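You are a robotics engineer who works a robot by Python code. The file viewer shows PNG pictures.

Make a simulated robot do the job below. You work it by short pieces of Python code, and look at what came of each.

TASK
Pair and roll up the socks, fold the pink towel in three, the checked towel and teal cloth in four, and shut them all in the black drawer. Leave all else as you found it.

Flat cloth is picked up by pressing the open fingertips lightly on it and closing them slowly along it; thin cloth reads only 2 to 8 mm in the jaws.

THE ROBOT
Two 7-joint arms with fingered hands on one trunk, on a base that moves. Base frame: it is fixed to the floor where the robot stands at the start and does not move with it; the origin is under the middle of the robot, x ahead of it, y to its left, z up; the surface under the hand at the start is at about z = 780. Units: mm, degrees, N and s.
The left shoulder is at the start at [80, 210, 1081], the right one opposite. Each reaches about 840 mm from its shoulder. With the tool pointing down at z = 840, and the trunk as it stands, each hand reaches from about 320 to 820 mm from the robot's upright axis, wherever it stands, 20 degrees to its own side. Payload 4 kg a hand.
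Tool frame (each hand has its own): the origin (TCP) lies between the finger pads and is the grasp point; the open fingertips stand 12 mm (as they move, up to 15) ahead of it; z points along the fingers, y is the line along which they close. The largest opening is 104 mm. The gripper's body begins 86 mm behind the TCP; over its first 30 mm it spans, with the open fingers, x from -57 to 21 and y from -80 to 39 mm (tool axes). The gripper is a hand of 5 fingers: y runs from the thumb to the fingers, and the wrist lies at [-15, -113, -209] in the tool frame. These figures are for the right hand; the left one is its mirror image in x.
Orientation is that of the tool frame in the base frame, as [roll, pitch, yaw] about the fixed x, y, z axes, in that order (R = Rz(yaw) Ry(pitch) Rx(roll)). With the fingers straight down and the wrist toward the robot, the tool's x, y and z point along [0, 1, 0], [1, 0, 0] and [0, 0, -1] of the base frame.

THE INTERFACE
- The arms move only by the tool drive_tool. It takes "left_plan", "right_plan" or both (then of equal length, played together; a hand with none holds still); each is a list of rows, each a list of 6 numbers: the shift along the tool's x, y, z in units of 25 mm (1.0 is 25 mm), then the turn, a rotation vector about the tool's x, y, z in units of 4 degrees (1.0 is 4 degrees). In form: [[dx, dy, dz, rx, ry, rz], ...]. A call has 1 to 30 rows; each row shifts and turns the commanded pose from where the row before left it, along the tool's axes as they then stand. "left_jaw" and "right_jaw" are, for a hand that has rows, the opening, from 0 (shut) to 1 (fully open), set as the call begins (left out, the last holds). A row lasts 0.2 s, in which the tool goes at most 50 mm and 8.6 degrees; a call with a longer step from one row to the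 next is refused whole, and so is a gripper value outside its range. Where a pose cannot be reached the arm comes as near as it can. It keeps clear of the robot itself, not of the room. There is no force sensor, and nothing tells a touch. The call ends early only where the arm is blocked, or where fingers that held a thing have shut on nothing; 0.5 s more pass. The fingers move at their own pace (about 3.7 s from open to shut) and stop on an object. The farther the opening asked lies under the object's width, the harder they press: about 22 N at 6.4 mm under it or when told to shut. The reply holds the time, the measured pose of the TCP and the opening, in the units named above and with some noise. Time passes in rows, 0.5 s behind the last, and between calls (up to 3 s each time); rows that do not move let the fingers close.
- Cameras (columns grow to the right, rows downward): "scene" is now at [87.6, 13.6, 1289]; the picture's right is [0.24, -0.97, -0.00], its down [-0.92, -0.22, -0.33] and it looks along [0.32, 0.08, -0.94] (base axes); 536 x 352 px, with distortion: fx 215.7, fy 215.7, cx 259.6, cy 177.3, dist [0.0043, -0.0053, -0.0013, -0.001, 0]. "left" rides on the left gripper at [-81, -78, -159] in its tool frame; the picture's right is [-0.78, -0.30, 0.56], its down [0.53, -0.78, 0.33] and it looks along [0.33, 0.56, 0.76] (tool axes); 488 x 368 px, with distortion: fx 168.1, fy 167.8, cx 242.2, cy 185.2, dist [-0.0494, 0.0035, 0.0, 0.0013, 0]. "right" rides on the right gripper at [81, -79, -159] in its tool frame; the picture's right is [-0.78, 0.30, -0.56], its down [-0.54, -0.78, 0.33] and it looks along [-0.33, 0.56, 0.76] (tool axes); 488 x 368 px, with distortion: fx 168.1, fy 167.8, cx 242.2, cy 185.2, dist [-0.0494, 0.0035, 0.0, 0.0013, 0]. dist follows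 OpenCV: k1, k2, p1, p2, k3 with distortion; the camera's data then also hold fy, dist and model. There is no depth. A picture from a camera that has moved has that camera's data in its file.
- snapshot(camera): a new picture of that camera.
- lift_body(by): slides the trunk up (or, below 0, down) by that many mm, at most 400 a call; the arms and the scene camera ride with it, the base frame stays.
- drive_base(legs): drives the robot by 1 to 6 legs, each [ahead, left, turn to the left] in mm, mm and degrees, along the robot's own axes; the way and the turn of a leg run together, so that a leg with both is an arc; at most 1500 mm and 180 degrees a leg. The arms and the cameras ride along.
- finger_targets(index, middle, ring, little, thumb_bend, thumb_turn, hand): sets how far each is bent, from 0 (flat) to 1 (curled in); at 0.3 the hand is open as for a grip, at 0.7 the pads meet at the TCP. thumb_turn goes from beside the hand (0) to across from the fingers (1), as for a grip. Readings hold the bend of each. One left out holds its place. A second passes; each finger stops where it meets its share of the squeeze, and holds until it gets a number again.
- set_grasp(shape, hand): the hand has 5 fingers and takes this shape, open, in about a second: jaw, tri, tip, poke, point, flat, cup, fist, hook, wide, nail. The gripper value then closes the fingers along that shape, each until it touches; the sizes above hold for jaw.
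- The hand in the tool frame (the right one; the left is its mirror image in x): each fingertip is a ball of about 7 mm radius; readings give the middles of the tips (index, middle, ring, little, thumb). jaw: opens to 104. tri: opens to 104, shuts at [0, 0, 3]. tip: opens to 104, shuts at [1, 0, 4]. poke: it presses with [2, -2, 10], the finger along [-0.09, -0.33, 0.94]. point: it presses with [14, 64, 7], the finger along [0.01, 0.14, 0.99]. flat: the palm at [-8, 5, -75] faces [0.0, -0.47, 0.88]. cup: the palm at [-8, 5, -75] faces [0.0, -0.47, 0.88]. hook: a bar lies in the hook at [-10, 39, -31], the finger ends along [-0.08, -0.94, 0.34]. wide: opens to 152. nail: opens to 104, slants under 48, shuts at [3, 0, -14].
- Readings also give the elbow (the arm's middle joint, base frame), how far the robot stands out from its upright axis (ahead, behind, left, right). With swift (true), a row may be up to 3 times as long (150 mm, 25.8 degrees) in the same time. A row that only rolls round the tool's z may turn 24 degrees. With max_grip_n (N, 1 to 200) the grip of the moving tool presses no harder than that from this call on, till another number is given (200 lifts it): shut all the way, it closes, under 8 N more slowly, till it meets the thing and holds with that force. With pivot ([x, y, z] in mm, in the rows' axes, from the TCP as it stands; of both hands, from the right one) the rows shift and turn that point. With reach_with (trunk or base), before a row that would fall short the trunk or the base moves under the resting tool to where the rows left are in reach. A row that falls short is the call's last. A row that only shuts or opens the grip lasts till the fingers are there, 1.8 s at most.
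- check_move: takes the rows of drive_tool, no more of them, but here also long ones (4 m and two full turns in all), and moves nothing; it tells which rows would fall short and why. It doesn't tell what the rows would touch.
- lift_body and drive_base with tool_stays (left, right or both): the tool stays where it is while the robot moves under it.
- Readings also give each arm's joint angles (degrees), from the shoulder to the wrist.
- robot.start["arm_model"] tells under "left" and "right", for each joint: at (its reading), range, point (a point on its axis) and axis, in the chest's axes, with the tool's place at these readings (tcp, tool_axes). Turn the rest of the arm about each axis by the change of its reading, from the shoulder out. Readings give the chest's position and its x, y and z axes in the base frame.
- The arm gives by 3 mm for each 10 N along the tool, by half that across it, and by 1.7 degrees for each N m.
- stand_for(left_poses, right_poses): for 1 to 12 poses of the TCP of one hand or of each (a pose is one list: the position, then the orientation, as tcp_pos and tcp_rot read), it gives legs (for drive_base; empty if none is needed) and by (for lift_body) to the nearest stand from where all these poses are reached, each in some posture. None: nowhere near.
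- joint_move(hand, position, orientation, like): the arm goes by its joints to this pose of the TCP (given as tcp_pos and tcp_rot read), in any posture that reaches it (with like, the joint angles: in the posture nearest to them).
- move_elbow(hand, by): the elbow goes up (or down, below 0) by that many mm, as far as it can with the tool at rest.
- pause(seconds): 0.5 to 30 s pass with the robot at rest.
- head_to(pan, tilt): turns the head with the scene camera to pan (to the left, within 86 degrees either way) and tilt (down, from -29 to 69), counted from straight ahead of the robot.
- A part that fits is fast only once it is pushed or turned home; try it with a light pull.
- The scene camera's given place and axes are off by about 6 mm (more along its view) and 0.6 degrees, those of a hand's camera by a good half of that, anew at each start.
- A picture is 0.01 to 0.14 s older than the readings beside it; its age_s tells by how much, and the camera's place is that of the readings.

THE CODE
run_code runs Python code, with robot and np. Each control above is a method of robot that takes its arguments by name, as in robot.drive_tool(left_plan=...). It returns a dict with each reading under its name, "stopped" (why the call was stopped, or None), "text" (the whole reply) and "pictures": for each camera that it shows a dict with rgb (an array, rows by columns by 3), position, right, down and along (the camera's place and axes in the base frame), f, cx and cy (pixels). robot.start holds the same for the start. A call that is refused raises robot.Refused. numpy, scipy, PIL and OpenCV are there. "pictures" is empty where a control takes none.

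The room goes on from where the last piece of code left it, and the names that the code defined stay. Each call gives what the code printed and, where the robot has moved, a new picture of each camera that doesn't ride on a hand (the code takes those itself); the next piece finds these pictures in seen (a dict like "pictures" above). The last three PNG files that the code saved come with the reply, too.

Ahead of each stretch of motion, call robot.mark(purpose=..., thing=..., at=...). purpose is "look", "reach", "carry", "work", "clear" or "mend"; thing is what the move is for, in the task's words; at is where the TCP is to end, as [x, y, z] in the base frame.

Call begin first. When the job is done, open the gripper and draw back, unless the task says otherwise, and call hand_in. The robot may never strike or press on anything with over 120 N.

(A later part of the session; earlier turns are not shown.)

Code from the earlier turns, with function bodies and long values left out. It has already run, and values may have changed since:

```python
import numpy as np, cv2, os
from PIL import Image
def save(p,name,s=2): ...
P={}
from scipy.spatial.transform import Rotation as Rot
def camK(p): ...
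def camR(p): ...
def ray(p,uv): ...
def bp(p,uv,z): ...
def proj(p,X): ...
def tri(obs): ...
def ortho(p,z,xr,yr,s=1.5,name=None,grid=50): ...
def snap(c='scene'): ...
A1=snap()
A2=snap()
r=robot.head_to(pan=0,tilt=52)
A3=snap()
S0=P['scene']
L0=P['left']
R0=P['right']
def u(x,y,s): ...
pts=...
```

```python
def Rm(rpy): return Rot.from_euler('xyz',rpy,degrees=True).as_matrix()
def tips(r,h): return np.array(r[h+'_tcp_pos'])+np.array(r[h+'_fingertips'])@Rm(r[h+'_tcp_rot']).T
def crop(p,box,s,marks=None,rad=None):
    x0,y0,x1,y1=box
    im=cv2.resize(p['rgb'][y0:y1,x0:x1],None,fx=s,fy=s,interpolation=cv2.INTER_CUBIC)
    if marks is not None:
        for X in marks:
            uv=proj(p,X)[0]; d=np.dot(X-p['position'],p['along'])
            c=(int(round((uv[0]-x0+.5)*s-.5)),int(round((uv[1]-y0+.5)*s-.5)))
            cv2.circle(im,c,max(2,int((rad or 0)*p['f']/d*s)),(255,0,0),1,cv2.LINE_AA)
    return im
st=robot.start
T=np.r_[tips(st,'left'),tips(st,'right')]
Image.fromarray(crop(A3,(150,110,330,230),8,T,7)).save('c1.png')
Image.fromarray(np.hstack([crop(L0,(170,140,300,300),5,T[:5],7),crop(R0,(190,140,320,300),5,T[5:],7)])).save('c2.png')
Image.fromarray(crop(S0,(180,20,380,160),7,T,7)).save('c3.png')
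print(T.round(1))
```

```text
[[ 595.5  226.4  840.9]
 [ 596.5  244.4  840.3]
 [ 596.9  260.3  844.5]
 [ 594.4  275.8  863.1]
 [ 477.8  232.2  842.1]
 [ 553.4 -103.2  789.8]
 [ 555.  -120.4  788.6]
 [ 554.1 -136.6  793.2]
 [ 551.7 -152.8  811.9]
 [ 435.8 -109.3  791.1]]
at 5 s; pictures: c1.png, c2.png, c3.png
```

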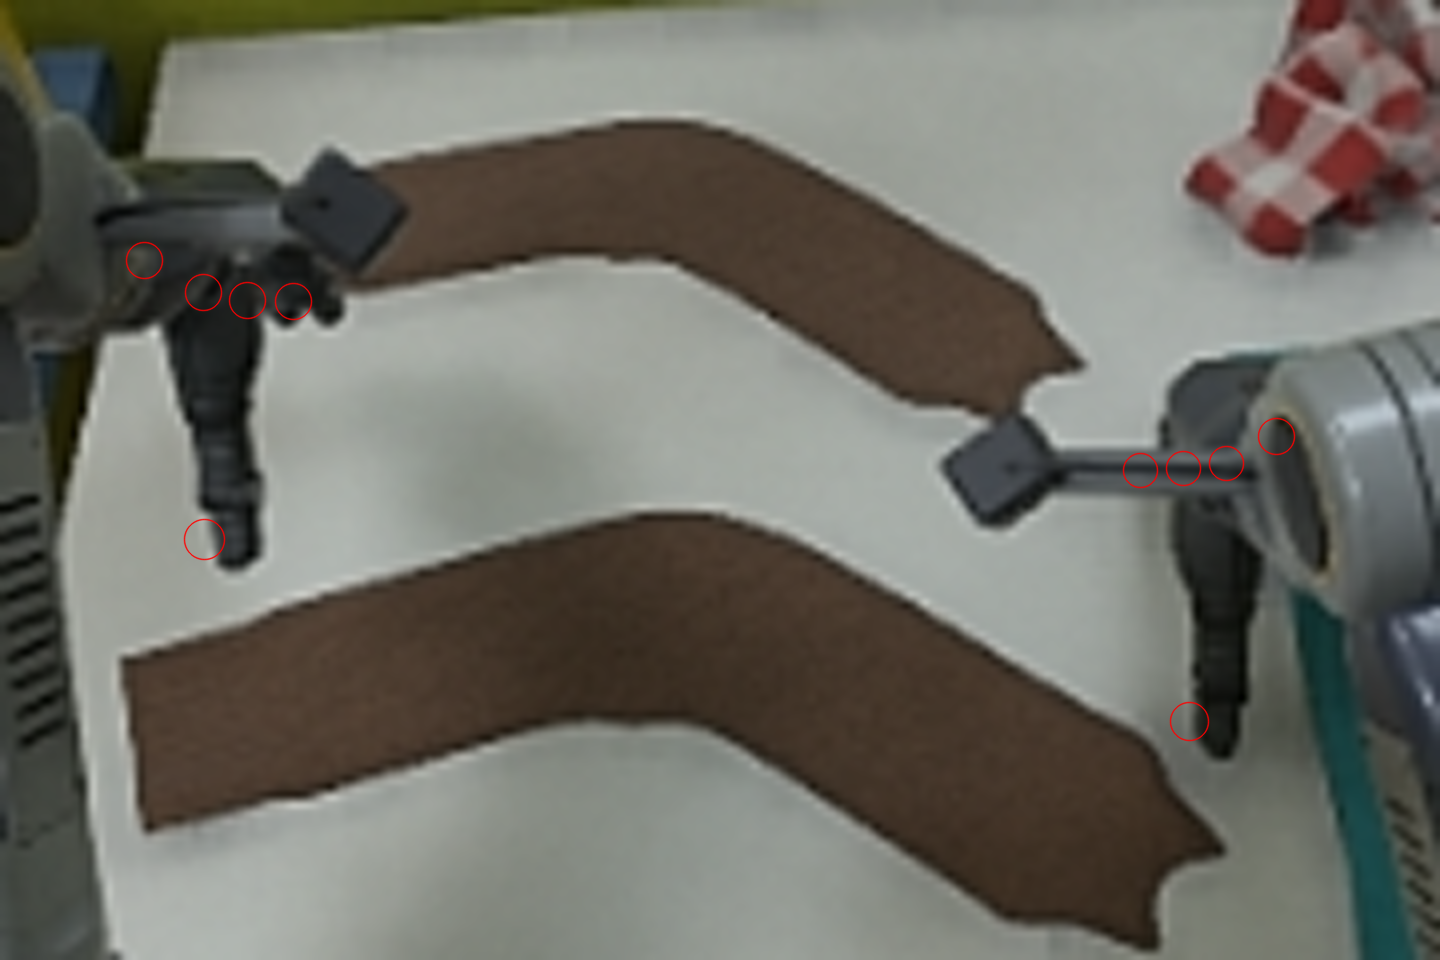

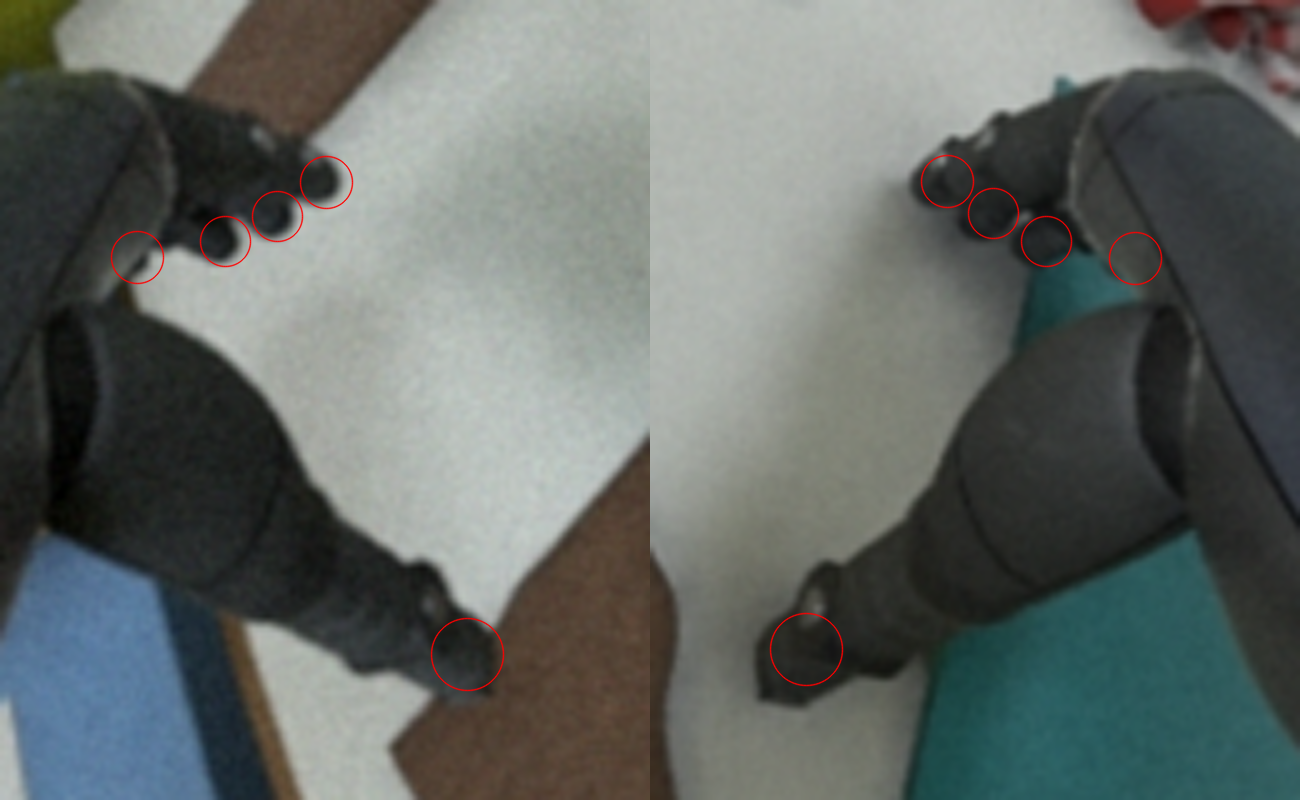

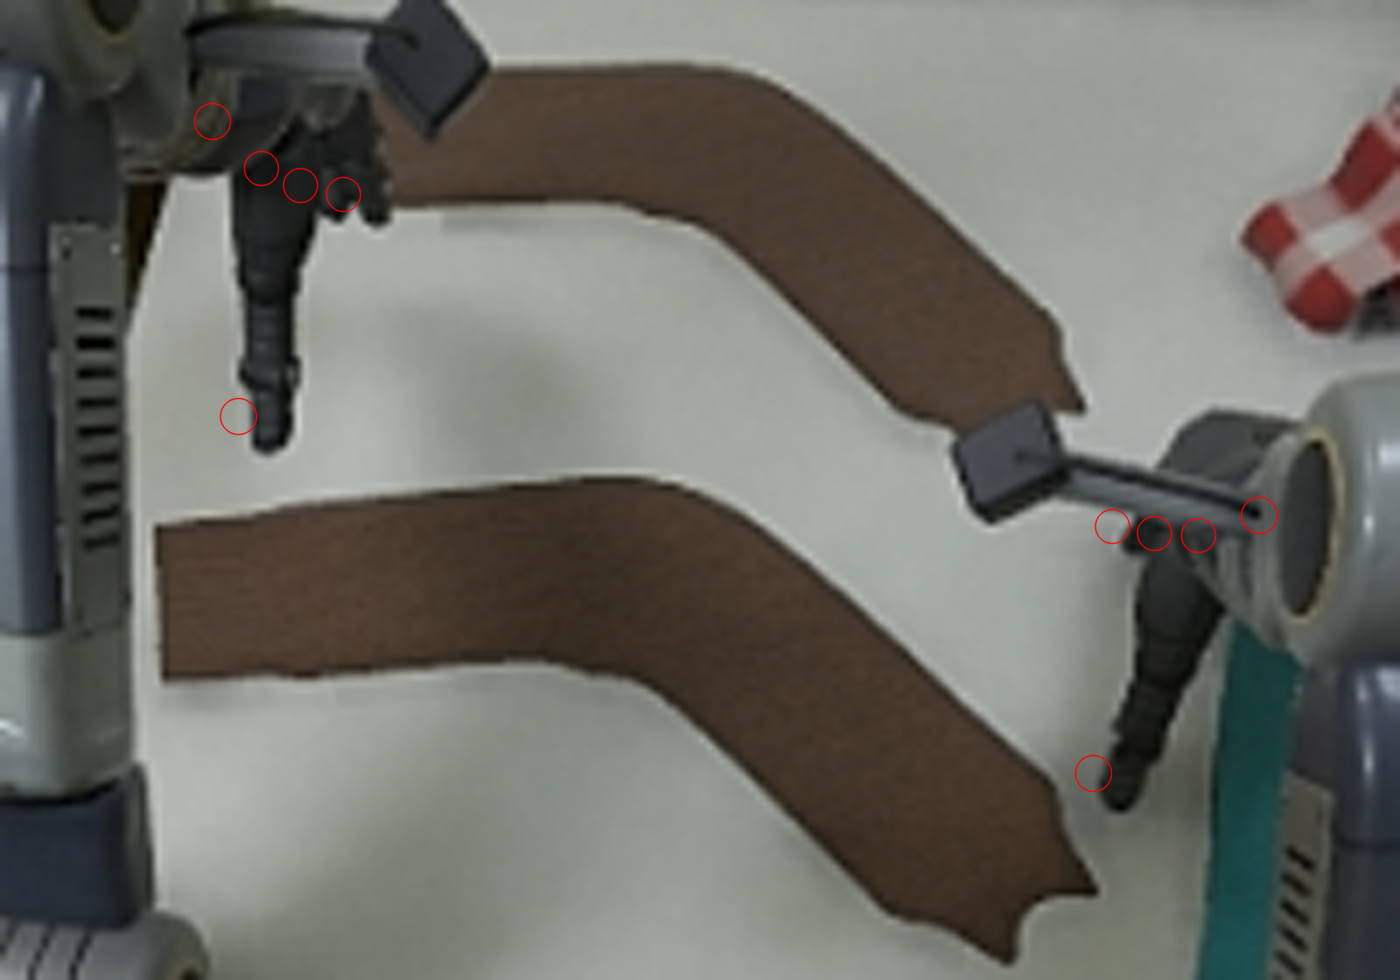

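```python
from scipy.optimize import least_squares
from scipy.spatial import cKDTree
from scipy import ndimage as ndi
def corr(p,c):
    q=dict(p); M=camR(p)
    q['position']=np.array(p['position'],float)+np.array(c[:3])@M
    M2=Rot.from_rotvec(np.radians(c[3:6])).as_matrix().T@M
    q['right'],q['down'],q['along']=M2
    return q
def sockcont(p):
    f=cv2.GaussianBlur(p['rgb'].astype(np.float32),(0,0),.6)
    R,G,B=f[...,0],f[...,1],f[...,2]
    m=(R>G*1.15)&(R<G*1.8)&(G>B*1.05)&(R<135)&(R>35)
    m=ndi.binary_opening(m,iterations=1)
    lab,n=ndi.label(m); out=[]
    gray=f.mean(2)
    for i in range(1,n+1):
        mm=lab==i
        if mm.sum()<400: continue
        cs,_=cv2.findContours(mm.astype(np.uint8),cv2.RETR_EXTERNAL,cv2.CHAIN_APPROX_NONE)
        c=max(cs,key=len)[:,0].astype(float)
        sm=ndi.gaussian_filter1d(c,2,axis=0,mode='wrap'); t=np.roll(sm,-1,0)-np.roll(sm,1,0)
        nn=np.c_[-t[:,1],t[:,0]]; nn/=np.linalg.norm(nn,axis=1,keepdims=True)+1e-9
        for a,b in zip(sm,nn):
            if a[0]<6 or a[1]<6 or a[0]>gray.shape[1]-7 or a[1]>gray.shape[0]-7: continue
            ss=np.arange(-4,4.01,.25); pp=a+ss[:,None]*b
            g=ndi.map_coordinates(gray,[pp[:,1],pp[:,0]],order=1)
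            if g[0]>g[-1]: g=g[::-1]; pp=pp[::-1]
            col=ndi.map_coordinates(R-G,[pp[-1:,1],pp[-1:,0]],order=1)[0]
            if g[-1]<115 or g[0]>95 or abs(col)>12: continue
            th=(g[0]+g[-1])/2; k=np.argmax(g>th); w=(th-g[k-1])/(g[k]-g[k-1])
            out.append(pp[k-1]+w*(pp[k]-pp[k-1]))
    return np.array(out)
ims=[('s',S0),('s',A3),('s',A1),('s',A2),('l',L0),('r',R0)]
C=[]
for k,p in ims:
    c=sockcont(p); X=bp(p,c,780); ok=(X[:,0]>335)&(X[:,0]<800)&(X[:,1]>-135)&(X[:,1]<320); C.append(c[ok]); print(k,ok.sum())
def cu(x,y,o,s): return np.array([(x+.5)/s-.5+o[0],(y+.5)/s-.5+o[1]])
FT=[('s',A3,cu(236,545,(150,110),8),T[4]),('s',A3,cu(328,306,(150,110),8),T[0]),('s',A3,cu(290,306,(150,110),8),T[1]),('s',A3,cu(1218,735,(150,110),8),T[9]),
('s',S0,cu(270,432,(180,20),7),T[4]),('s',S0,cu(376,207,(180,20),7),T[0]),('s',S0,cu(335,202,(180,20),7),T[1]),('s',S0,cu(1120,790,(180,20),7),T[9]),('s',S0,cu(1140,540,(180,20),7),T[5]),
('l',L0,cu(318,182,(170,140),5),T[0]),('l',L0,cu(272,215,(170,140),5),T[1]),('l',L0,cu(220,240,(170,140),5),T[2]),('l',L0,cu(462,662,(170,140),5),T[4]),
('r',R0,cu(285,185,(190,140),5),T[5]),('r',R0,cu(335,217,(190,140),5),T[6]),('r',R0,cu(388,243,(190,140),5),T[7]),('r',R0,cu(142,665,(190,140),5),T[9])]
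def unpack(x): return {'s':x[0:6],'l':x[6:12],'r':x[12:18]},x[18]
x=np.r_[np.zeros(18),780.]
for it in range(8):
    cc,z=unpack(x); W=[bp(corr(p,cc[k]),c,z)[:,:2] for (k,p),c in zip(ims,C)]
    M=[]
    for i,j in [(0,1),(2,1),(3,1),(4,1),(5,1),(4,0),(5,0),(4,5)]:
        tr=cKDTree(W[j]); d,ix=tr.query(W[i],k=6); ok=(d[:,0]<(20 if it<3 else 6))&(d[:,5]<(30 if it<3 else 14))
        nb=W[j][ix[ok]]; nb=nb-nb.mean(1,keepdims=True)
        nrm=np.linalg.svd(nb)[2][:,1]
        M.append((i,j,np.where(ok)[0],ix[ok,0],nrm))
    def res(x):
        cc,z=unpack(x); W=[bp(corr(p,cc[k]),c,z)[:,:2] for (k,p),c in zip(ims,C)]
        r=[((W[i][a]-W[j][b])*n).sum(1)/4 for i,j,a,b,n in M]
        r+= [(proj(corr(p,cc[k]),X)[0]-uv)/(0.8 if k=='s' else 1.5) for k,p,uv,X in FT]
        r+= [cc['s']/np.array([4,4,6,.4,.4,.4]),cc['l']/np.array([2.2,2.2,3,.25,.25,.25]),cc['r']/np.array([2.2,2.2,3,.25,.25,.25])]
        return np.concatenate(r)
    sol=least_squares(res,x,loss='soft_l1'); x=sol.x
print(x.round(2)); cc,z=unpack(x)
W=[bp(corr(p,cc[k]),c,z)[:,:2] for (k,p),c in zip(ims,C)]
for i,j,a,b,n in M: print(i,j,len(a),np.std(((W[i][a]-W[j][b])*n).sum(1)).round(2))
print([ (proj(corr(p,cc[k]),X)[0]-uv).round(1).tolist() for k,p,uv,X in FT])
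print(np.sqrt(np.diag(np.linalg.inv(sol.jac.T@sol.jac))).round(2))
```

```text
s 435
s 437
s 576
s 465
l 980
r 845
[-4.7200e+00 -3.9000e+00 -4.2400e+00 -5.0000e-02 -5.5000e-01 -3.5000e-01
  1.8200e+00  8.0000e-01  2.7400e+00  3.0000e-02  2.3000e-01  4.0000e-02
  2.4700e+00 -3.8000e-01  2.5600e+00  2.6000e-01  6.0000e-02  2.7000e-01
  7.8027e+02]
0 1 410 0.42
2 1 515 0.45
3 1 415 0.48
4 1 828 0.6
5 1 732 0.39
4 0 852 0.6
5 0 719 0.35
4 5 586 0.42
[[0.7, 0.0], [0.1, 0.3], [-0.8, 0.2], [-0.2, -0.4], [0.4, -0.4], [0.0, 0.1], [-0.1, -0.4], [-0.1, -0.5], [0.0, -0.0], [-0.5, -0.6], [-1.3, -0.2], [-1.4, -0.2], [-1.1, -0.9], [0.3, 0.1], [-0.2, 0.0], [-0.1, 0.5], [0.1, -0.4]]
[0.68 0.76 0.43 0.04 0.06 0.03 0.63 0.63 1.41 0.07 0.1  0.1  0.65 0.59
 1.36 0.08 0.12 0.09 1.55]
at 5 s; pictures: none, as the robot has not moved
```

```python
CC={'scene':cc['s'].copy(),'left':cc['l'].copy(),'right':cc['r'].copy()}
def snap(c='scene'):
    return corr(robot.snapshot(camera=c)['pictures'][c],CC[c])
S0c,A1c,A2c,A3c=[corr(p,CC['scene']) for p in (S0,A1,A2,A3)]
L0c=corr(L0,CC['left']);R0c=corr(R0,CC['right'])
ortho(A3c,780,(200,950),(-500,400),1.6,'o1.png')
ortho(L0c,780,(300,900),(-200,400),1.6,'o2.png')
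print('edge',bp(A3c,[u(460,657,2.5),u(820,612,2.5),u(1000,590,2.5),u(1330,546,2.5)],780).round(0))
print('back',bp(A3c,[u(428,289,2.5),u(1265,228,2.5)],780).round(0))
print('base front', [bp(A3c,[u(655,765,2.5)],z).round(0) for z in (200,300,400)])
X,e=tri([(A3c,u(579,708,2.5)),(S0c,u(758,580,3))]);print(X,e)
X,e=tri([(A3c,u(704,690,2.5)),(S0c,u(900,594,3)),(A1c,u(528,815,2.5))]);print(X,e)
```

```text
edge [[ 267.  191.  780.]
 [ 314. -164.  780.]
 [ 339. -355.  780.]
 [ 390. -741.  780.]]
back [[  844.   373.   780.]
 [ 1034. -1111.   780.]]
base front [array([[250.,   1., 200.]]), array([[238.,   1., 300.]]), array([[226.,   1., 400.]])]
[238.88297188  82.19052058 704.6632345 ] [0.09846730605337024, 0.09044307519911292]
[261.80173657 -50.97383751 691.80220994] [0.6063888974437751, 0.10752262463427412, 0.6547673855351607]
at 5 s; pictures: o1.png, o2.png
```

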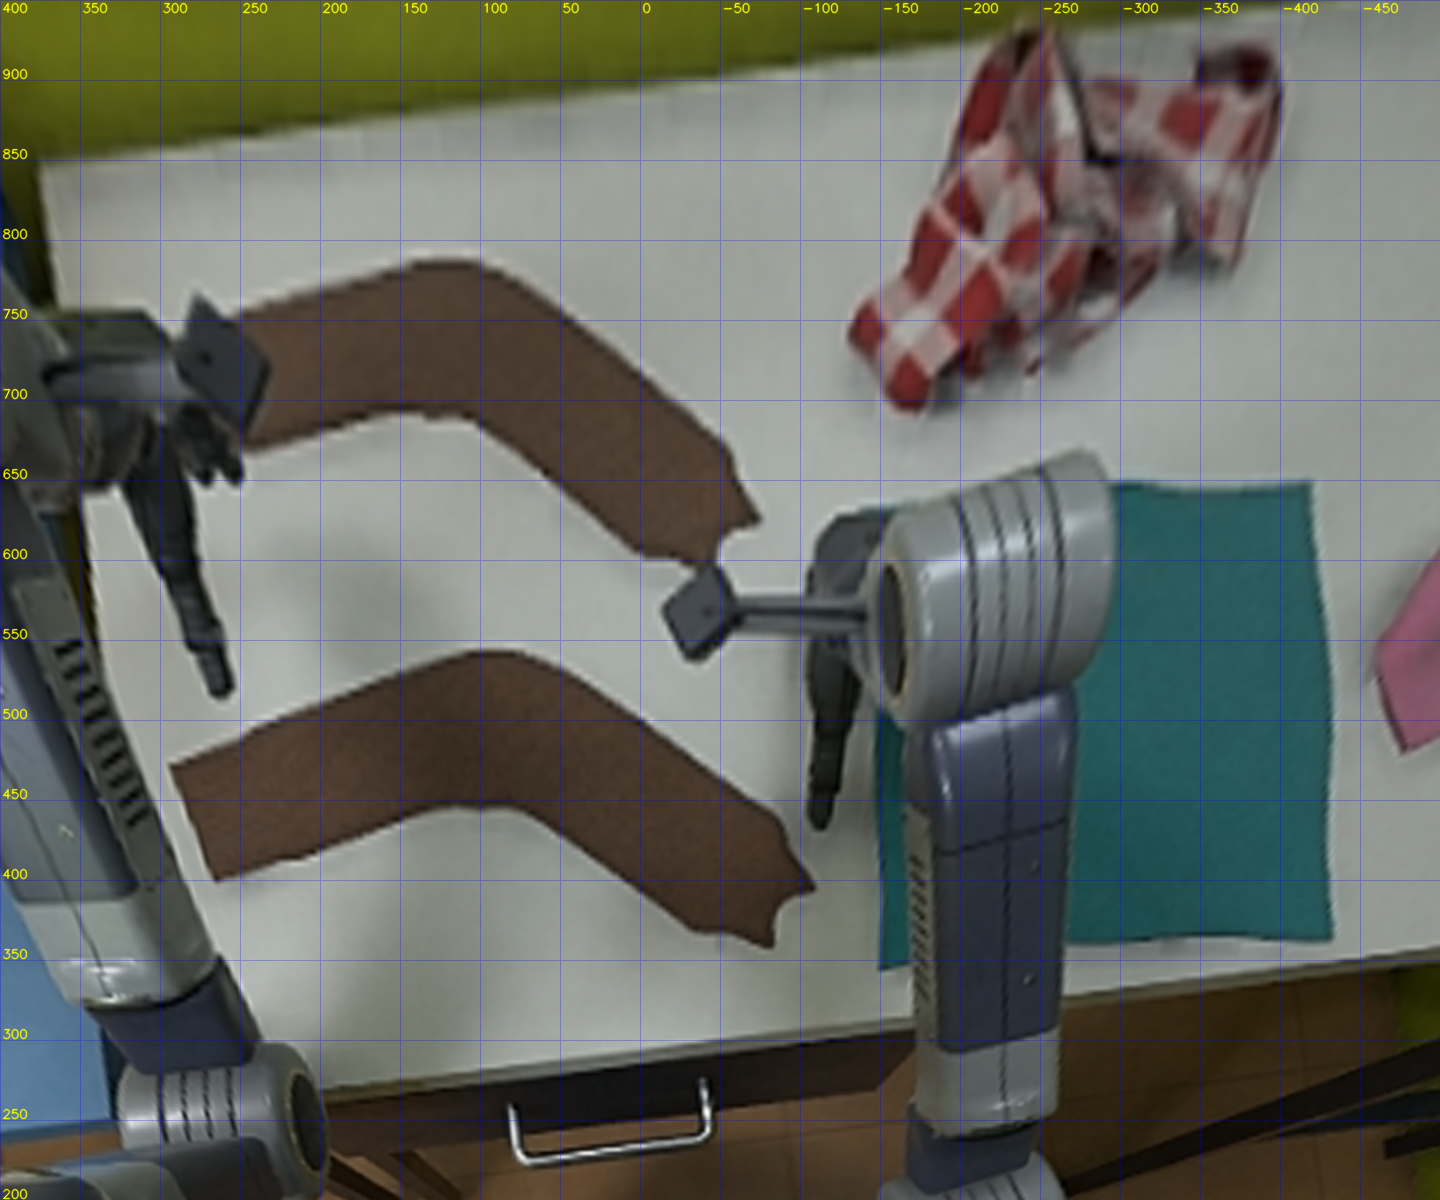

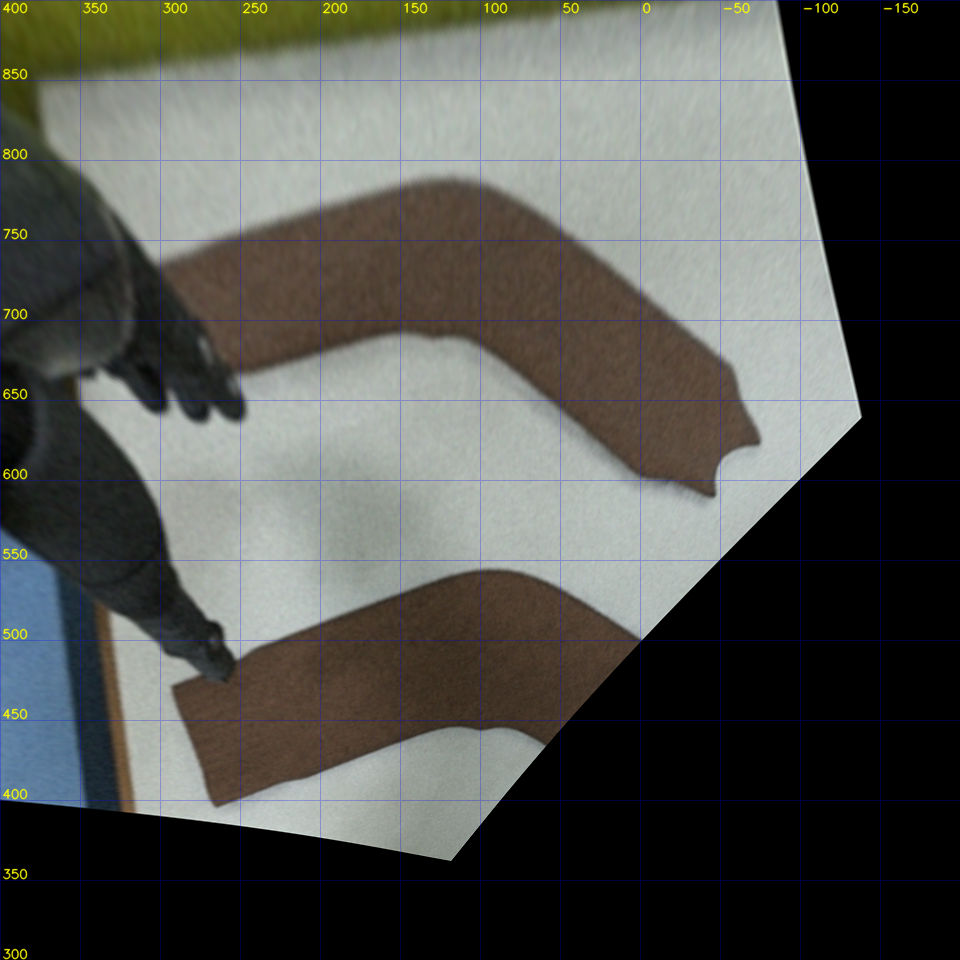

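```python
from scipy.interpolate import PchipInterpolator
print('toolbox corner',tri([(A3c,u(365,255,2.5)),(A2c,u(808,365,2.5)),(L0c,u(272,304,2))]))
ZT=780.
R00=np.array([[0,1,0],[1,0,0],[0,0,-1.]]).T
def RR(q): return Rot.from_euler('z',q[3],degrees=True).as_matrix()@R00@Rot.from_euler('x',-q[4],degrees=True).as_matrix()@Rot.from_euler('y',q[5],degrees=True).as_matrix()
def toq(pos,R,near=None):
    e=Rot.from_matrix(R00.T@R).as_euler('ZXY',degrees=True)
    q=np.r_[pos,-e[0],-e[1],e[2]]
    if near is not None: q[3]+=360*np.round((near[3]-q[3])/360)
    return q
def measq(r,h): return toq(np.array(r[h+'_tcp_pos']),Rm(r[h+'_tcp_rot']),CMD.get(h))
CMD={}
LAST=robot.snapshot(camera='scene')
def sync(r,hs=('left','right')):
    for h in hs: CMD[h]=measq(r,h)
def rows_of(q0,Q):
    out=[];p=q0[:3];R=RR(q0)
    for q in Q:
        R2=RR(q); out.append(np.r_[R.T@(q[:3]-p)/25,Rot.from_matrix(R.T@R2).as_rotvec(degrees=True)/4].round(5).tolist()); p=q[:3];R=R2
    return out
def full(w,prev):
    w=list(w); return np.array(w+list(prev[len(w):]),float)
def plan(wp,v=35,w=6.5,n=None,start=None):
    hs=list(wp); W={}
    for h in hs:
        a=[(start or CMD)[h].copy()]
        for x in wp[h]: a.append(full(x,a[-1]))
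        W[h]=np.array(a)
    m=len(W[hs[0]])-1; vs=np.broadcast_to(v,(m,))
    d=np.array([max(max(np.linalg.norm(W[h][i+1,:3]-W[h][i,:3])/vs[i],np.degrees(Rot.from_matrix(RR(W[h][i]).T@RR(W[h][i+1])).magnitude())/w) for h in hs) for i in range(m)])
    d=np.maximum(d,0.6); t=np.r_[0,np.cumsum(d)]
    N=n or int(np.ceil(t[-1]))
    while True:
        tt=np.linspace(0,t[-1],N+1)[1:]
        Q={h:PchipInterpolator(t,W[h],axis=0)(tt) for h in hs}
        ok=True
        for h in hs:
            r=np.array(rows_of(W[h][0],Q[h]))
            if np.linalg.norm(r[:,:3],axis=1).max()>1.96 or np.linalg.norm(r[:,3:],axis=1).max()>2.1: ok=False
        if ok: return Q
        N+=1
TIPLOG=[]
def report(r,hs=('left','right')):
    for h in hs:
        m=measq(r,h)
        print(h,'t',r['t'],'q',m.round(1).tolist(),'err',(m-CMD[h]).round(1).tolist(),'w',r[h+'_width'],'elb',r[h+'_elbow'])
    if r['stopped']: print('STOPPED',r['stopped'])
def play(Q,jaw={},quiet=False,**kw):
    global LAST
    N=len(next(iter(Q.values()))); k=int(np.ceil(N/30)); cuts=np.linspace(0,N,k+1).round().astype(int)
    for a,b in zip(cuts[:-1],cuts[1:]):
        args=dict(kw)
        for h in Q:
            args[h+'_plan']=rows_of(CMD[h],Q[h][a:b])
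            if h in jaw and a==0: args[h+'_jaw']=float(jaw[h])
        r=robot.drive_tool(**args); LAST=r
        for h in Q:
            CMD[h]=np.array(Q[h][b-1]); TIPLOG.append((h,r[h+'_shape'],r[h+'_width'],r[h+'_fingertips']))
        if r['stopped']:
            print('STOPPED:',r['stopped']); report(r,list(Q)); sync(r,list(Q)); raise RuntimeError('stopped: '+str(r['stopped']))
    if not quiet: report(r,list(Q))
    return r
def go(L=None,R=None,v=35,w=6.5,n=None,lj=None,rj=None,quiet=False,**kw):
    wp={};jaw={}
    if L is not None: wp['left']=L if np.ndim(L[0]) else [L]
    if R is not None: wp['right']=R if np.ndim(R[0]) else [R]
    if lj is not None: jaw['left']=lj
    if rj is not None: jaw['right']=rj
    return play(plan(wp,v,w,n),jaw,quiet,**kw)
def chk(L=None,R=None):
    a={}
    for h,x in (('left',L),('right',R)):
        if x is None: continue
        x=x if np.ndim(x[0]) else [x]; Q=[];p=CMD[h]
        for y in x: p=full(y,p);Q.append(p)
        a[h+'_plan']=rows_of(CMD[h],Q)
    r=robot.check_move(**a); print(r['text']); return r
# arm model
AM=robot.start['arm_model']
def fk(h,j):
    m=AM[h]; Rr=np.eye(3); t=np.zeros(3); pts=[]
    for a,p,ax,jj in zip(m['at'],m['point'],m['axis'],j):
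        p=np.array(p); ax=np.array(ax)/np.linalg.norm(ax); pts.append(Rr@p+t)
        Q=Rot.from_rotvec(ax*np.radians(jj-a)).as_matrix()
        t=Rr@(p-Q@p)+t; Rr=Rr@Q
    return Rr@np.array(m['tcp'])+t, Rr@np.array(m['tool_axes']).T, np.array(pts)
print(LAST.keys())
sync(robot.start); print(CMD)
# socks
allc=np.vstack([W[1],W[4],W[5],W[0]]); side=allc[:,0]>565
near=allc[~side]; far=allc[side]; trn=cKDTree(near)
def rig(x,p): 
    c,s=np.cos(np.radians(x[2])),np.sin(np.radians(x[2])); return (p-[700,100])@np.array([[c,s],[-s,c]])+[700,100]+x[:2]
so=least_squares(lambda x:trn.query(rig(x,far))[0],[-240,-30,4.],loss='soft_l1',diff_step=1e-3);print(so.x,np.median(so.fun))
SX=so.x
def riginv(x,p):
    c,s=np.cos(np.radians(x[2])),np.sin(np.radians(x[2])); return (np.array(p)-[700,100]-x[:2])@np.array([[c,-s],[s,c]])+[700,100]
print(riginv(SX,[[471,293],[397,265],[434,279]]))
```

```text
toolbox corner (array([794.12861901, 419.11630639, 873.62554818]), [0.09205034679605144, 0.19015117865271264, 0.18486895642458015])
dict_keys(['stopped', 'text', 'taken', 'pictures'])
{'left': array([ 5.37200000e+02,  2.32800000e+02,  8.44000000e+02, -9.54166774e-15,
       -1.00000000e-01,  4.09737317e-18]), 'right': array([ 4.95000000e+02, -1.09500000e+02,  7.93000000e+02, -9.54172218e-15,
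       -2.00000000e-01, -1.66534637e-17])}
[-242.21621118  -28.33252087    4.06343544] 0.4119783722222243
[[728.86680804 319.83962433]
 [653.06872373 297.15371647]
 [690.96776589 308.4966704 ]]
at 5 s; pictures: none, as the robot has not moved
```

```python
robot.mark(purpose='reach',thing='far sock, cuff and toe',at=[704,265,795])
r=robot.lift_body(by=90); sync(r); report(r); LAST=r
GL=[704,266,0,-65,0,0]; GR=[637,-19,0,54,0,0]
chk(L=[704,266,793,-65,0,0],R=[637,-19,793,54,0,0])
r=go(L=[[690,262,860,-58,0,0],[704,266,815,-65,0,0]],R=[[622,-30,850,48,0,0],[637,-19,815,54,0,0]],lj=.45,rj=.45)
print(r['text'])
def views(cs=('left','right'),s=2):
    out={}
    for c in cs: out[c]=snap(c)
    im=np.hstack([out[c]['rgb'] for c in cs]); Image.fromarray(im).resize((int(im.shape[1]*s),int(im.shape[0]*s)),Image.LANCZOS).save('hands.png')
    return out
V=views(s=1.7)
```

```text
left t 6.9 q [537.2, 233.1, 933.4, 0.1, -0.2, 0.0] err [0.0, 0.0, 0.0, 0.0, 0.0, 0.0] w 103.6 elb [231.0, 235.0, 912.0]
right t 6.9 q [494.8, -110.0, 882.1, -0.0, -0.3, -0.0] err [0.0, 0.0, 0.0, 0.0, 0.0, 0.0] w 103.6 elb [174.0, -199.0, 886.0]
left hand would fall short: row 1 (row 1: joint 4 at its end (1 is at the shoulder); short by 23.0 mm and 7.0 degrees; no clear posture reaches the last pose from here; it does with the base 100.0 mm ahead and 0.0 to the left; it does with the tool turned by [13.0, -27.0, 0.0] degrees about the base axes; with reach_with the robot looks for a place from which the rows are in reach)
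left fingertips at the last pose, as now bent (base frame): [[722.0, 210.0, 792.0], [738.0, 216.0, 791.0], [754.0, 223.0, 795.0], [766.0, 232.0, 814.0], [678.0, 319.0, 793.0]]
right fingertips at the last pose, as now bent (base frame): [[666.0, 32.0, 792.0], [680.0, 23.0, 791.0], [694.0, 13.0, 795.0], [705.0, 2.0, 815.0], [602.0, -66.0, 793.0]]
left t 10.3 q [695.2, 263.0, 850.8, -60.2, 0.3, 0.2] err [-8.8, -3.0, 35.8, 4.8, 0.3, 0.2] w 46.9 elb [358.0, 289.1, 1089.0]
right t 10.3 q [636.5, -18.1, 816.8, 54.1, 0.1, -0.2] err [-0.5, 0.9, 1.8, 0.1, 0.1, -0.2] w 46.9 elb [293.0, -190.0, 960.0]
t: 10.3
left_tcp_pos: [695.2, 263.0, 850.8]
left_tcp_rot: [179.7, -0.2, 29.8]
left_width: 46.9
left_shape: jaw
left_bend: [0.52, 0.52, 0.52, 0.52, 0.52, 1.0]
left_fingertips: [[-5.8, 30.3, 3.6], [11.2, 30.9, 3.9], [27.2, 31.3, -0.3], [42.6, 33.0, -12.4], [0.6, -30.5, 3.3]]
left_joint angles: [15.7, 77.9, -1.4, 3.2, 39.0, -74.0, -84.3]
left_elbow: [358.0, 289.1, 1089.0]
left hand out of reach, approached as far as the arm can: row 11 (row 11: joint 4 at its end (1 is at the shoulder); short by 37.0 mm and 5.0 degrees)
right_tcp_pos: [636.5, -18.1, 816.8]
right_tcp_rot: [179.9, 0.2, 144.1]
right_width: 46.9
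right_shape: jaw
right_bend: [0.52, 0.52, 0.52, 0.52, 0.52, 1.0]
right_fingertips: [[5.4, 30.2, 3.9], [-10.4, 30.0, 4.2], [-27.3, 31.3, 0.3], [-42.1, 33.8, -11.7], [-0.2, -31.0, 2.3]]
right_joint angles: [-6.3, 49.2, -9.1, 50.5, 31.4, -70.9, -43.0]
right_elbow: [293.0, -190.0, 960.0]
left joints allow a turn about the tool's z of: [0.0, -140.0]
right joints allow a turn about the tool's z of: [120.0, -40.0]
trunk travel left (down, up): [-546.0, 294.0]
robot x, y, heading: [1.1, 1.6, 0.1]
stands out: [770.0, 270.0, 430.0, 280.0]
chest position: [4.3, 0.8, 1171.0]
chest axes: [[1.0, 0.0, -0.0037], [0.0, 1.0, -0.0007], [0.0037, 0.0007, 1.0]]
head pan, tilt: [-0.1, 52.0]
at 10 s; pictures: scene, hands.png
```

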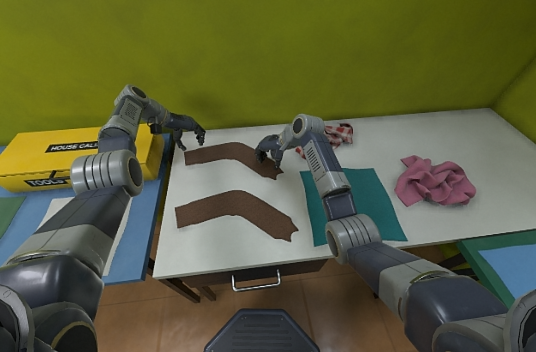

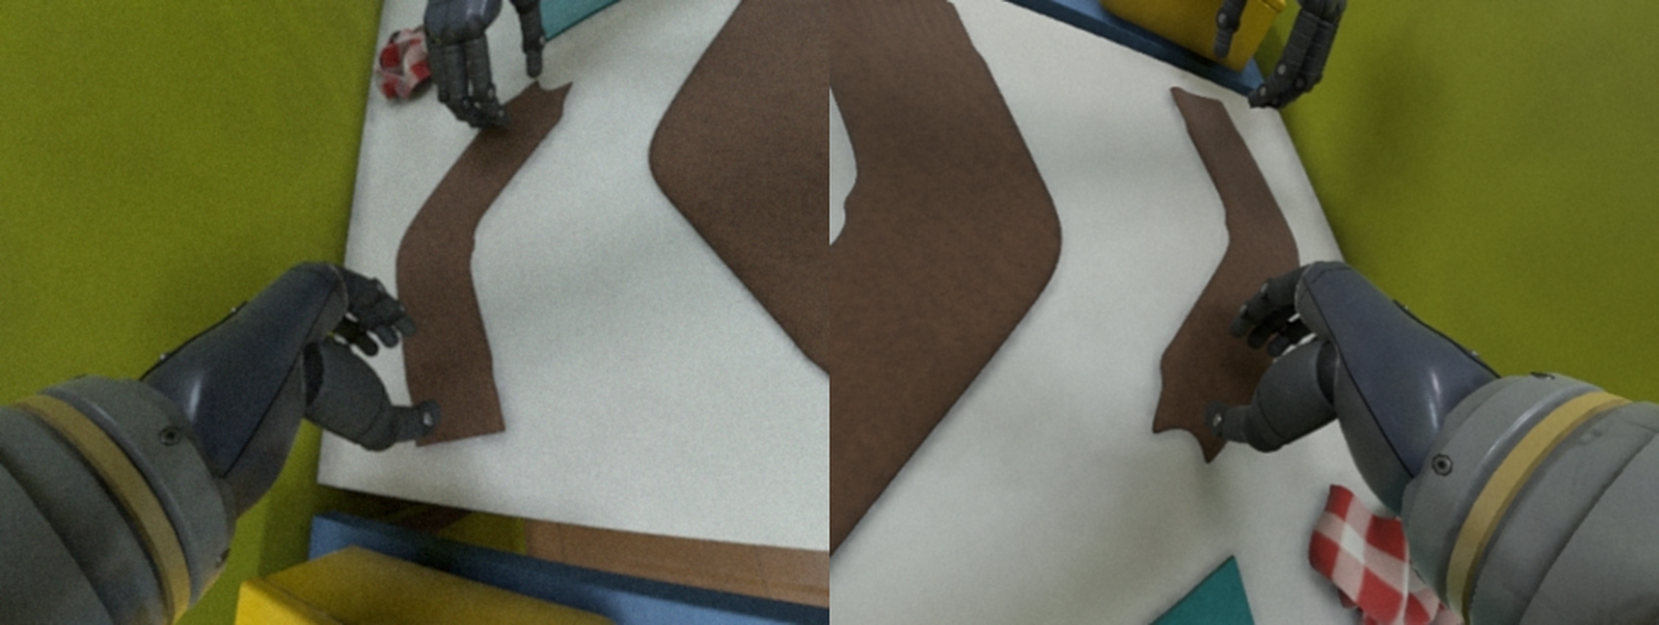

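```python
def play(Q,jaw={},quiet=False,check=True,**kw):
    global LAST
    N=len(next(iter(Q.values()))); k=int(np.ceil(N/30)); cuts=np.linspace(0,N,k+1).round().astype(int)
    for a,b in zip(cuts[:-1],cuts[1:]):
        args=dict(kw); pl={h+'_plan':rows_of(CMD[h],Q[h][a:b]) for h in Q}
        if check and 'reach_with' not in kw:
            c=robot.check_move(**pl)
            if 'fall short' in c['text']: print(c['text']); raise RuntimeError('would fall short')
        args.update(pl)
        for h in Q:
            if h in jaw and a==0: args[h+'_jaw']=float(jaw[h])
        r=robot.drive_tool(**args); LAST=r
        for h in Q:
            CMD[h]=np.array(Q[h][b-1]); TIPLOG.append((h,r[h+'_shape'],r[h+'_width'],r[h+'_fingertips']))
        if r['stopped'] or 'out of reach' in r['text']:
            print(r['text']); report(r,list(Q)); sync(r,list(Q)); raise RuntimeError('stopped: '+str(r['stopped']))
    if not quiet: report(r,list(Q))
    return r
def wristd(h,q,chest=None):
    c=np.array(chest if chest is not None else LAST['chest position']); hd=np.radians(LAST['robot x, y, heading'][2]); s=1 if h=='left' else -1
    sh=c+np.array([77*np.cos(hd)-s*210*np.sin(hd),77*np.sin(hd)+s*210*np.cos(hd),0])
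    w=np.array(q[:3])+RR(q)@np.array([15*s,-113,-209.]); return np.linalg.norm(w-sh).round(0)
sync(r)
print(wristd('left',[700,268,789,-35,0,0]))
chk(L=[700,268,787,-35,0,0],R=[637,-19,787,54,0,0])
r=go(L=[[699,267,820,-40,0,0],[700,268,797,-35,0,0]],R=[[637,-19,807,54,0,0],[637,-19,797,54,0,0]],v=[20,10])
for z in (794,792,790):
    r=go(L=[700,268,z],R=[637,-19,z],n=1)
    if measq(r,'left')[2]-z>1.5 and measq(r,'right')[2]-z>1.5: break
print(r['left_fingertips'],r['right_fingertips'])
V=views(s=1.7)
```

```text
578.0
every row is in reach
left fingertips at the last pose, as now bent (base frame): [[718.0, 245.0, 784.0], [729.0, 259.0, 784.0], [738.0, 272.0, 789.0], [749.0, 284.0, 801.0], [672.0, 285.0, 786.0]]
right fingertips at the last pose, as now bent (base frame): [[650.0, 8.0, 784.0], [664.0, -1.0, 784.0], [677.0, -10.0, 788.0], [690.0, -18.0, 800.0], [618.0, -45.0, 784.0]]
left t 12.0 q [698.5, 267.5, 797.5, -35.1, -0.2, 0.3] err [-1.5, -0.5, 0.5, -0.1, -0.2, 0.3] w 46.9 elb [318.0, 274.0, 999.0]
right t 12.0 q [636.8, -19.8, 797.7, 54.1, 0.1, -0.2] err [-0.2, -0.8, 0.7, 0.1, 0.1, -0.2] w 46.9 elb [289.9, -190.0, 957.0]
left t 13.4 q [696.7, 266.9, 795.9, -35.1, -0.1, 0.2] err [-3.3, -1.1, 1.9, -0.1, -0.1, 0.2] w 46.9 elb [316.0, 274.0, 997.0]
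right t 13.4 q [637.0, -19.3, 794.9, 54.1, 0.1, -0.2] err [0.0, -0.3, 0.9, 0.1, 0.1, -0.2] w 46.9 elb [290.0, -189.0, 957.0]
left t 14.0 q [697.0, 266.8, 793.9, -35.0, -0.1, 0.2] err [-3.0, -1.2, 1.9, 0.0, -0.1, 0.2] w 46.9 elb [317.0, 274.0, 997.0]
right t 14.0 q [637.1, -19.6, 793.7, 54.2, 0.1, -0.3] err [0.1, -0.6, 1.7, 0.2, 0.1, -0.3] w 46.9 elb [290.0, -190.0, 957.0]
[[-5.8, 30.3, 3.6], [11.2, 30.9, 3.9], [27.2, 31.3, -0.3], [42.6, 33.0, -12.4], [0.6, -30.5, 3.3]] [[5.4, 30.2, 3.9], [-10.4, 30.0, 4.2], [-27.3, 31.3, 0.3], [-42.1, 33.8, -11.7], [-0.2, -31.0, 2.3]]
at 14 s; pictures: scene, hands.png
```

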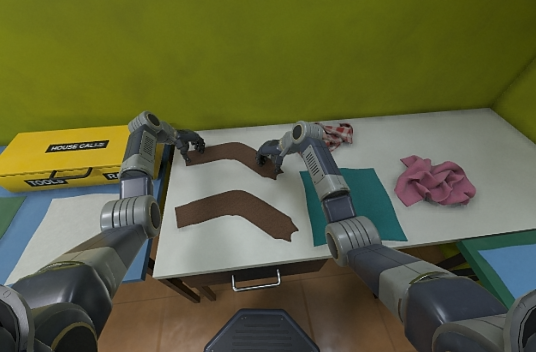

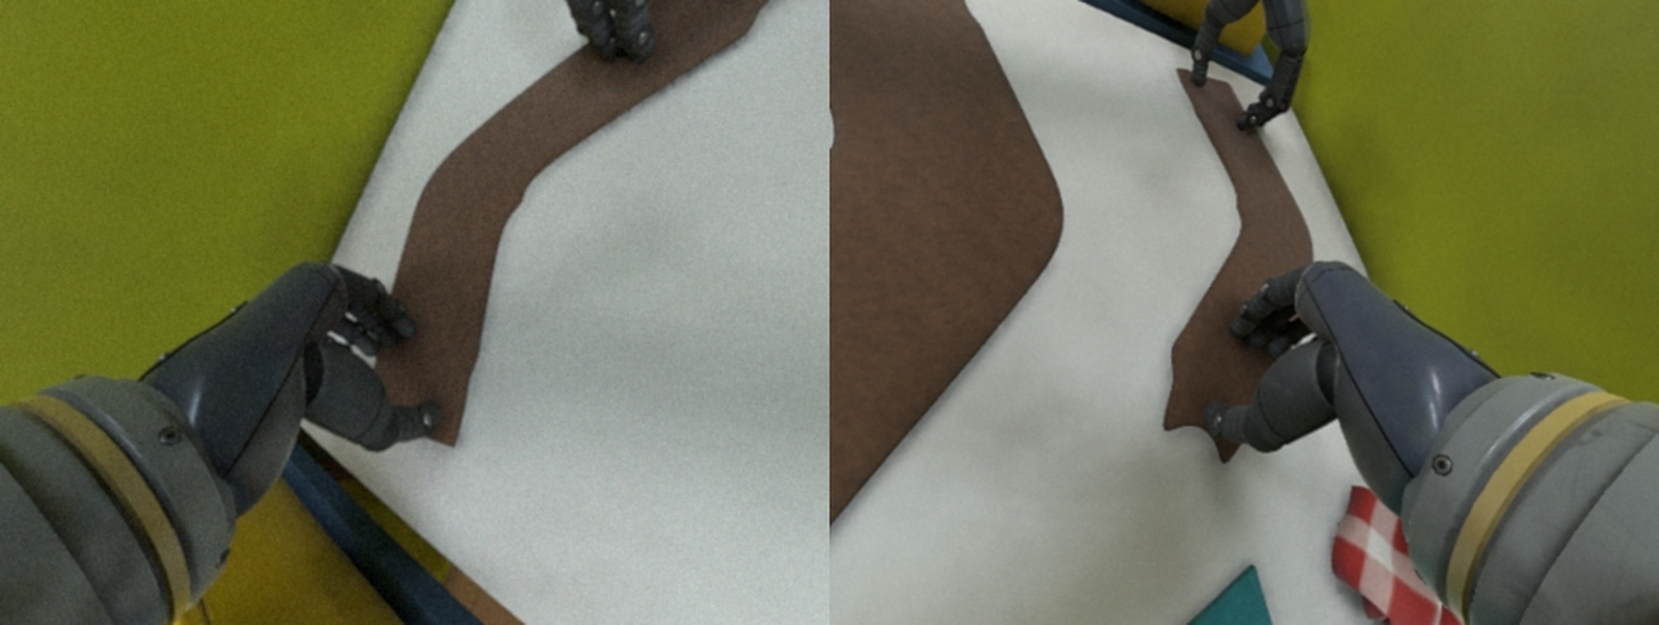

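```python
r=go(L=[700,268,789],R=[637,-19,789],n=1)
print(r['left_fingertips'],r['right_fingertips'],r['left_bend'])
```

```text
left t 14.3 q [696.7, 267.3, 793.1, -35.0, 0.1, 0.3] err [-3.3, -0.7, 4.1, -0.0, 0.1, 0.3] w 46.9 elb [316.0, 274.0, 997.0]
right t 14.3 q [637.3, -19.5, 793.1, 54.2, 0.3, -0.4] err [0.3, -0.5, 4.1, 0.2, 0.3, -0.4] w 47.2 elb [290.0, -190.0, 957.0]
[[-5.8, 30.3, 3.6], [11.2, 30.9, 3.9], [27.2, 31.3, -0.3], [42.6, 33.0, -12.4], [0.6, -30.5, 3.3]] [[5.4, 30.2, 3.9], [-10.4, 30.0, 4.2], [-27.3, 31.3, 0.3], [-42.1, 33.8, -11.7], [-0.2, -31.0, 2.3]] [0.52, 0.52, 0.52, 0.52, 0.52, 1.0]
at 14 s; pictures: scene
```

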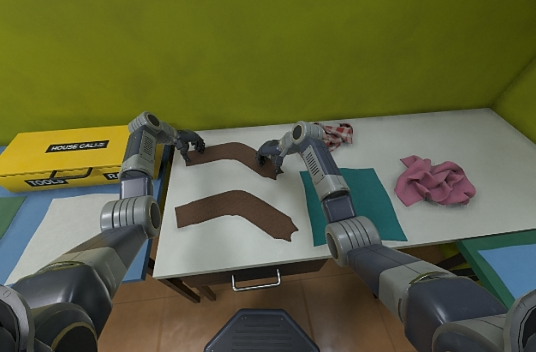

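```python
def grip(lj=None,rj=None,n=1,**kw):
    Q={};jaw={}
    if lj is not None: Q['left']=np.tile(CMD['left'],(n,1)); jaw['left']=lj
    if rj is not None: Q['right']=np.tile(CMD['right'],(n,1)); jaw['right']=rj
    return play(Q,jaw,check=False,**kw)
r=grip(0,0,n=2)
print(r['text'])
V=views(s=1.7)
```

```text
left t 17.4 q [696.8, 266.5, 793.5, -35.0, 0.1, 0.3] err [-3.2, -1.5, 4.5, -0.0, 0.1, 0.3] w 0.0 elb [317.0, 274.0, 998.0]
right t 17.4 q [636.9, -18.8, 793.8, 54.2, 0.3, -0.0] err [-0.1, 0.2, 4.8, 0.2, 0.3, -0.0] w 0.0 elb [291.0, -189.0, 958.0]
t: 17.4
left_tcp_pos: [696.8, 266.5, 793.5]
left_tcp_rot: [179.9, -0.3, 55.0]
left_width: 0.0
left_shape: jaw
left_bend: [0.69, 0.71, 0.72, 0.72, 0.7, 1.0]
left_fingertips: [[-6.6, 4.3, 6.0], [12.9, 3.9, 4.6], [26.7, 0.0, 0.8], [43.3, 2.3, -12.1], [1.3, -7.9, 4.1]]
left_joint angles: [14.8, 58.6, -2.7, 28.8, 32.3, -63.9, -56.4]
left_elbow: [317.0, 274.0, 998.0]
right_tcp_pos: [636.9, -18.8, 793.8]
right_tcp_rot: [179.7, 0.0, 144.2]
right_width: 0.0
right_shape: jaw
right_bend: [0.68, 0.71, 0.72, 0.72, 0.7, 1.0]
right_fingertips: [[7.5, 6.1, 4.9], [-9.8, 5.0, 3.2], [-28.2, -0.1, -0.1], [-42.8, 2.6, -12.7], [-1.5, -5.0, 3.0]]
right_joint angles: [-6.5, 48.6, -8.7, 46.7, 32.3, -67.3, -45.5]
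right_elbow: [291.0, -189.0, 958.0]
left joints allow a turn about the tool's z of: [10.0, -110.0]
right joints allow a turn about the tool's z of: [120.0, -30.0]
trunk travel left (down, up): [-546.0, 294.0]
robot x, y, heading: [1.0, 1.6, 0.1]
stands out: [750.0, 270.0, 400.0, 280.0]
chest position: [2.2, 0.4, 1171.1]
chest axes: [[1.0, 0.0, -0.0019], [0.0, 1.0, -0.0003], [0.0019, 0.0003, 1.0]]
head pan, tilt: [-0.1, 52.0]
at 18 s; pictures: scene, hands.png
```

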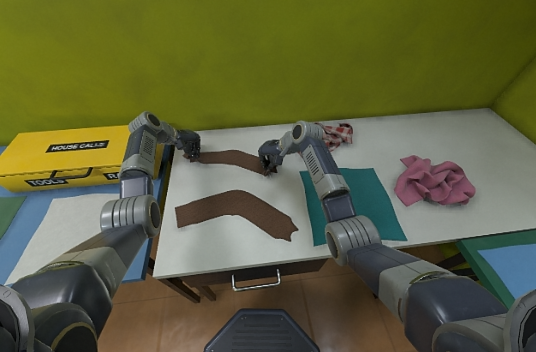

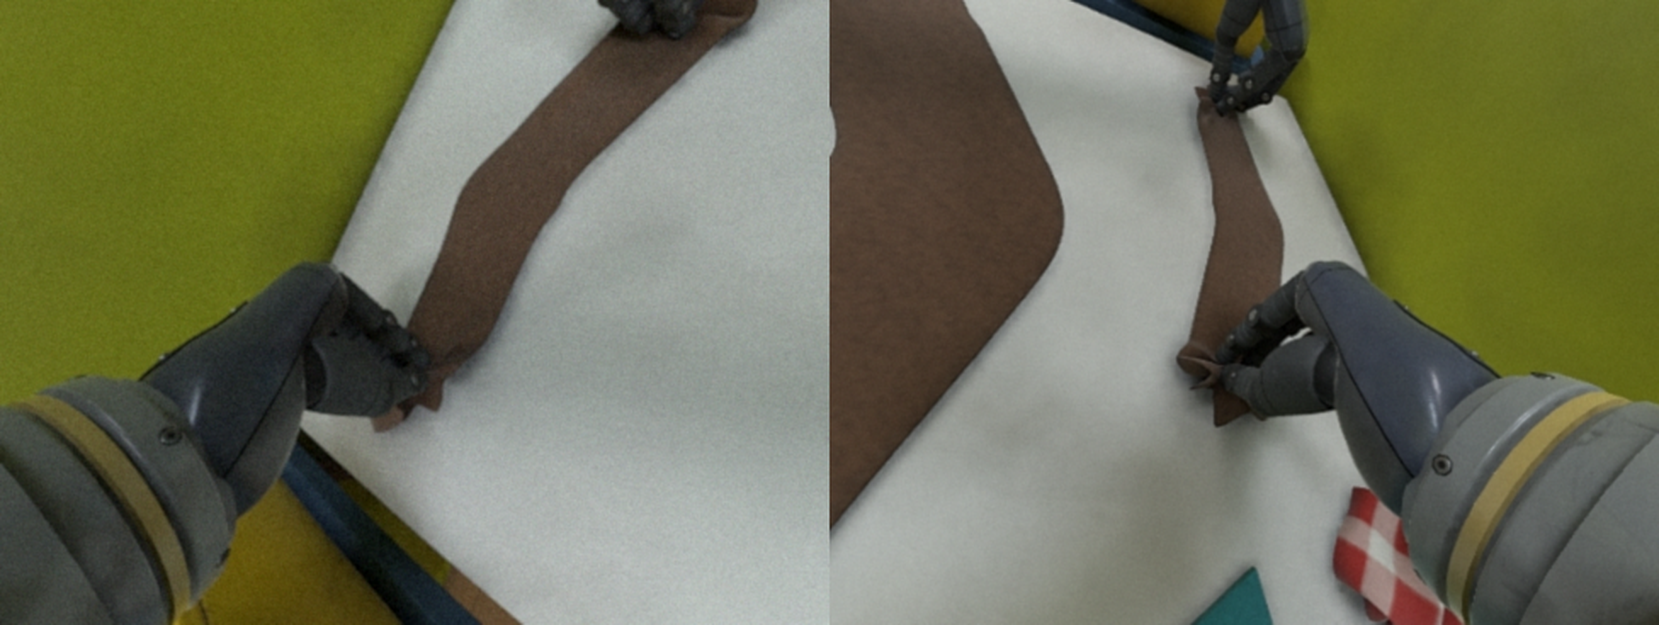

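```python
def dirv(h): return np.array([np.cos(np.radians(h)),np.sin(np.radians(h))])
mL=np.array([697,267])+30*dirv(-35); mR=np.array([637,-19])+30*dirv(54)
tL=rig(SX,mL)-8*dirv(-31); tR=rig(SX,mR)-8*dirv(58)
print(tL,tR,np.linalg.norm(tL-tR),np.linalg.norm([60,286]))
robot.mark(purpose='carry',thing='far sock onto the near sock',at=[tR[0],tR[1],800])
CMD['left'][:2]=[697,267]
r=go(L=[[694,264,820],[640,255,850,-34],[tL[0]+55,tL[1]+8,845,-31]],R=[[635,-16,820],[580,-24,850,55],[tR[0]+55,tR[1]-8,845,58]],v=[12,30,30])
V=views(s=1.7); S=snap(); save(S,'s.png',2.5)
```

```text
[461.83233307 226.73273549] [415.00465019 -32.82297207] 263.7460847281001 292.2259399848001
left t 19.9 q [516.7, 234.6, 845.8, -31.1, -0.1, 0.3] err [-0.1, -0.1, 0.8, -0.1, -0.1, 0.3] w 0.0 elb [181.0, 245.0, 890.0]
right t 19.9 q [470.3, -41.3, 845.6, 57.9, 0.1, 0.0] err [0.3, -0.5, 0.6, -0.1, 0.1, 0.0] w 0.0 elb [179.0, -210.0, 887.0]
at 20 s; pictures: scene, hands.png, s.png
```

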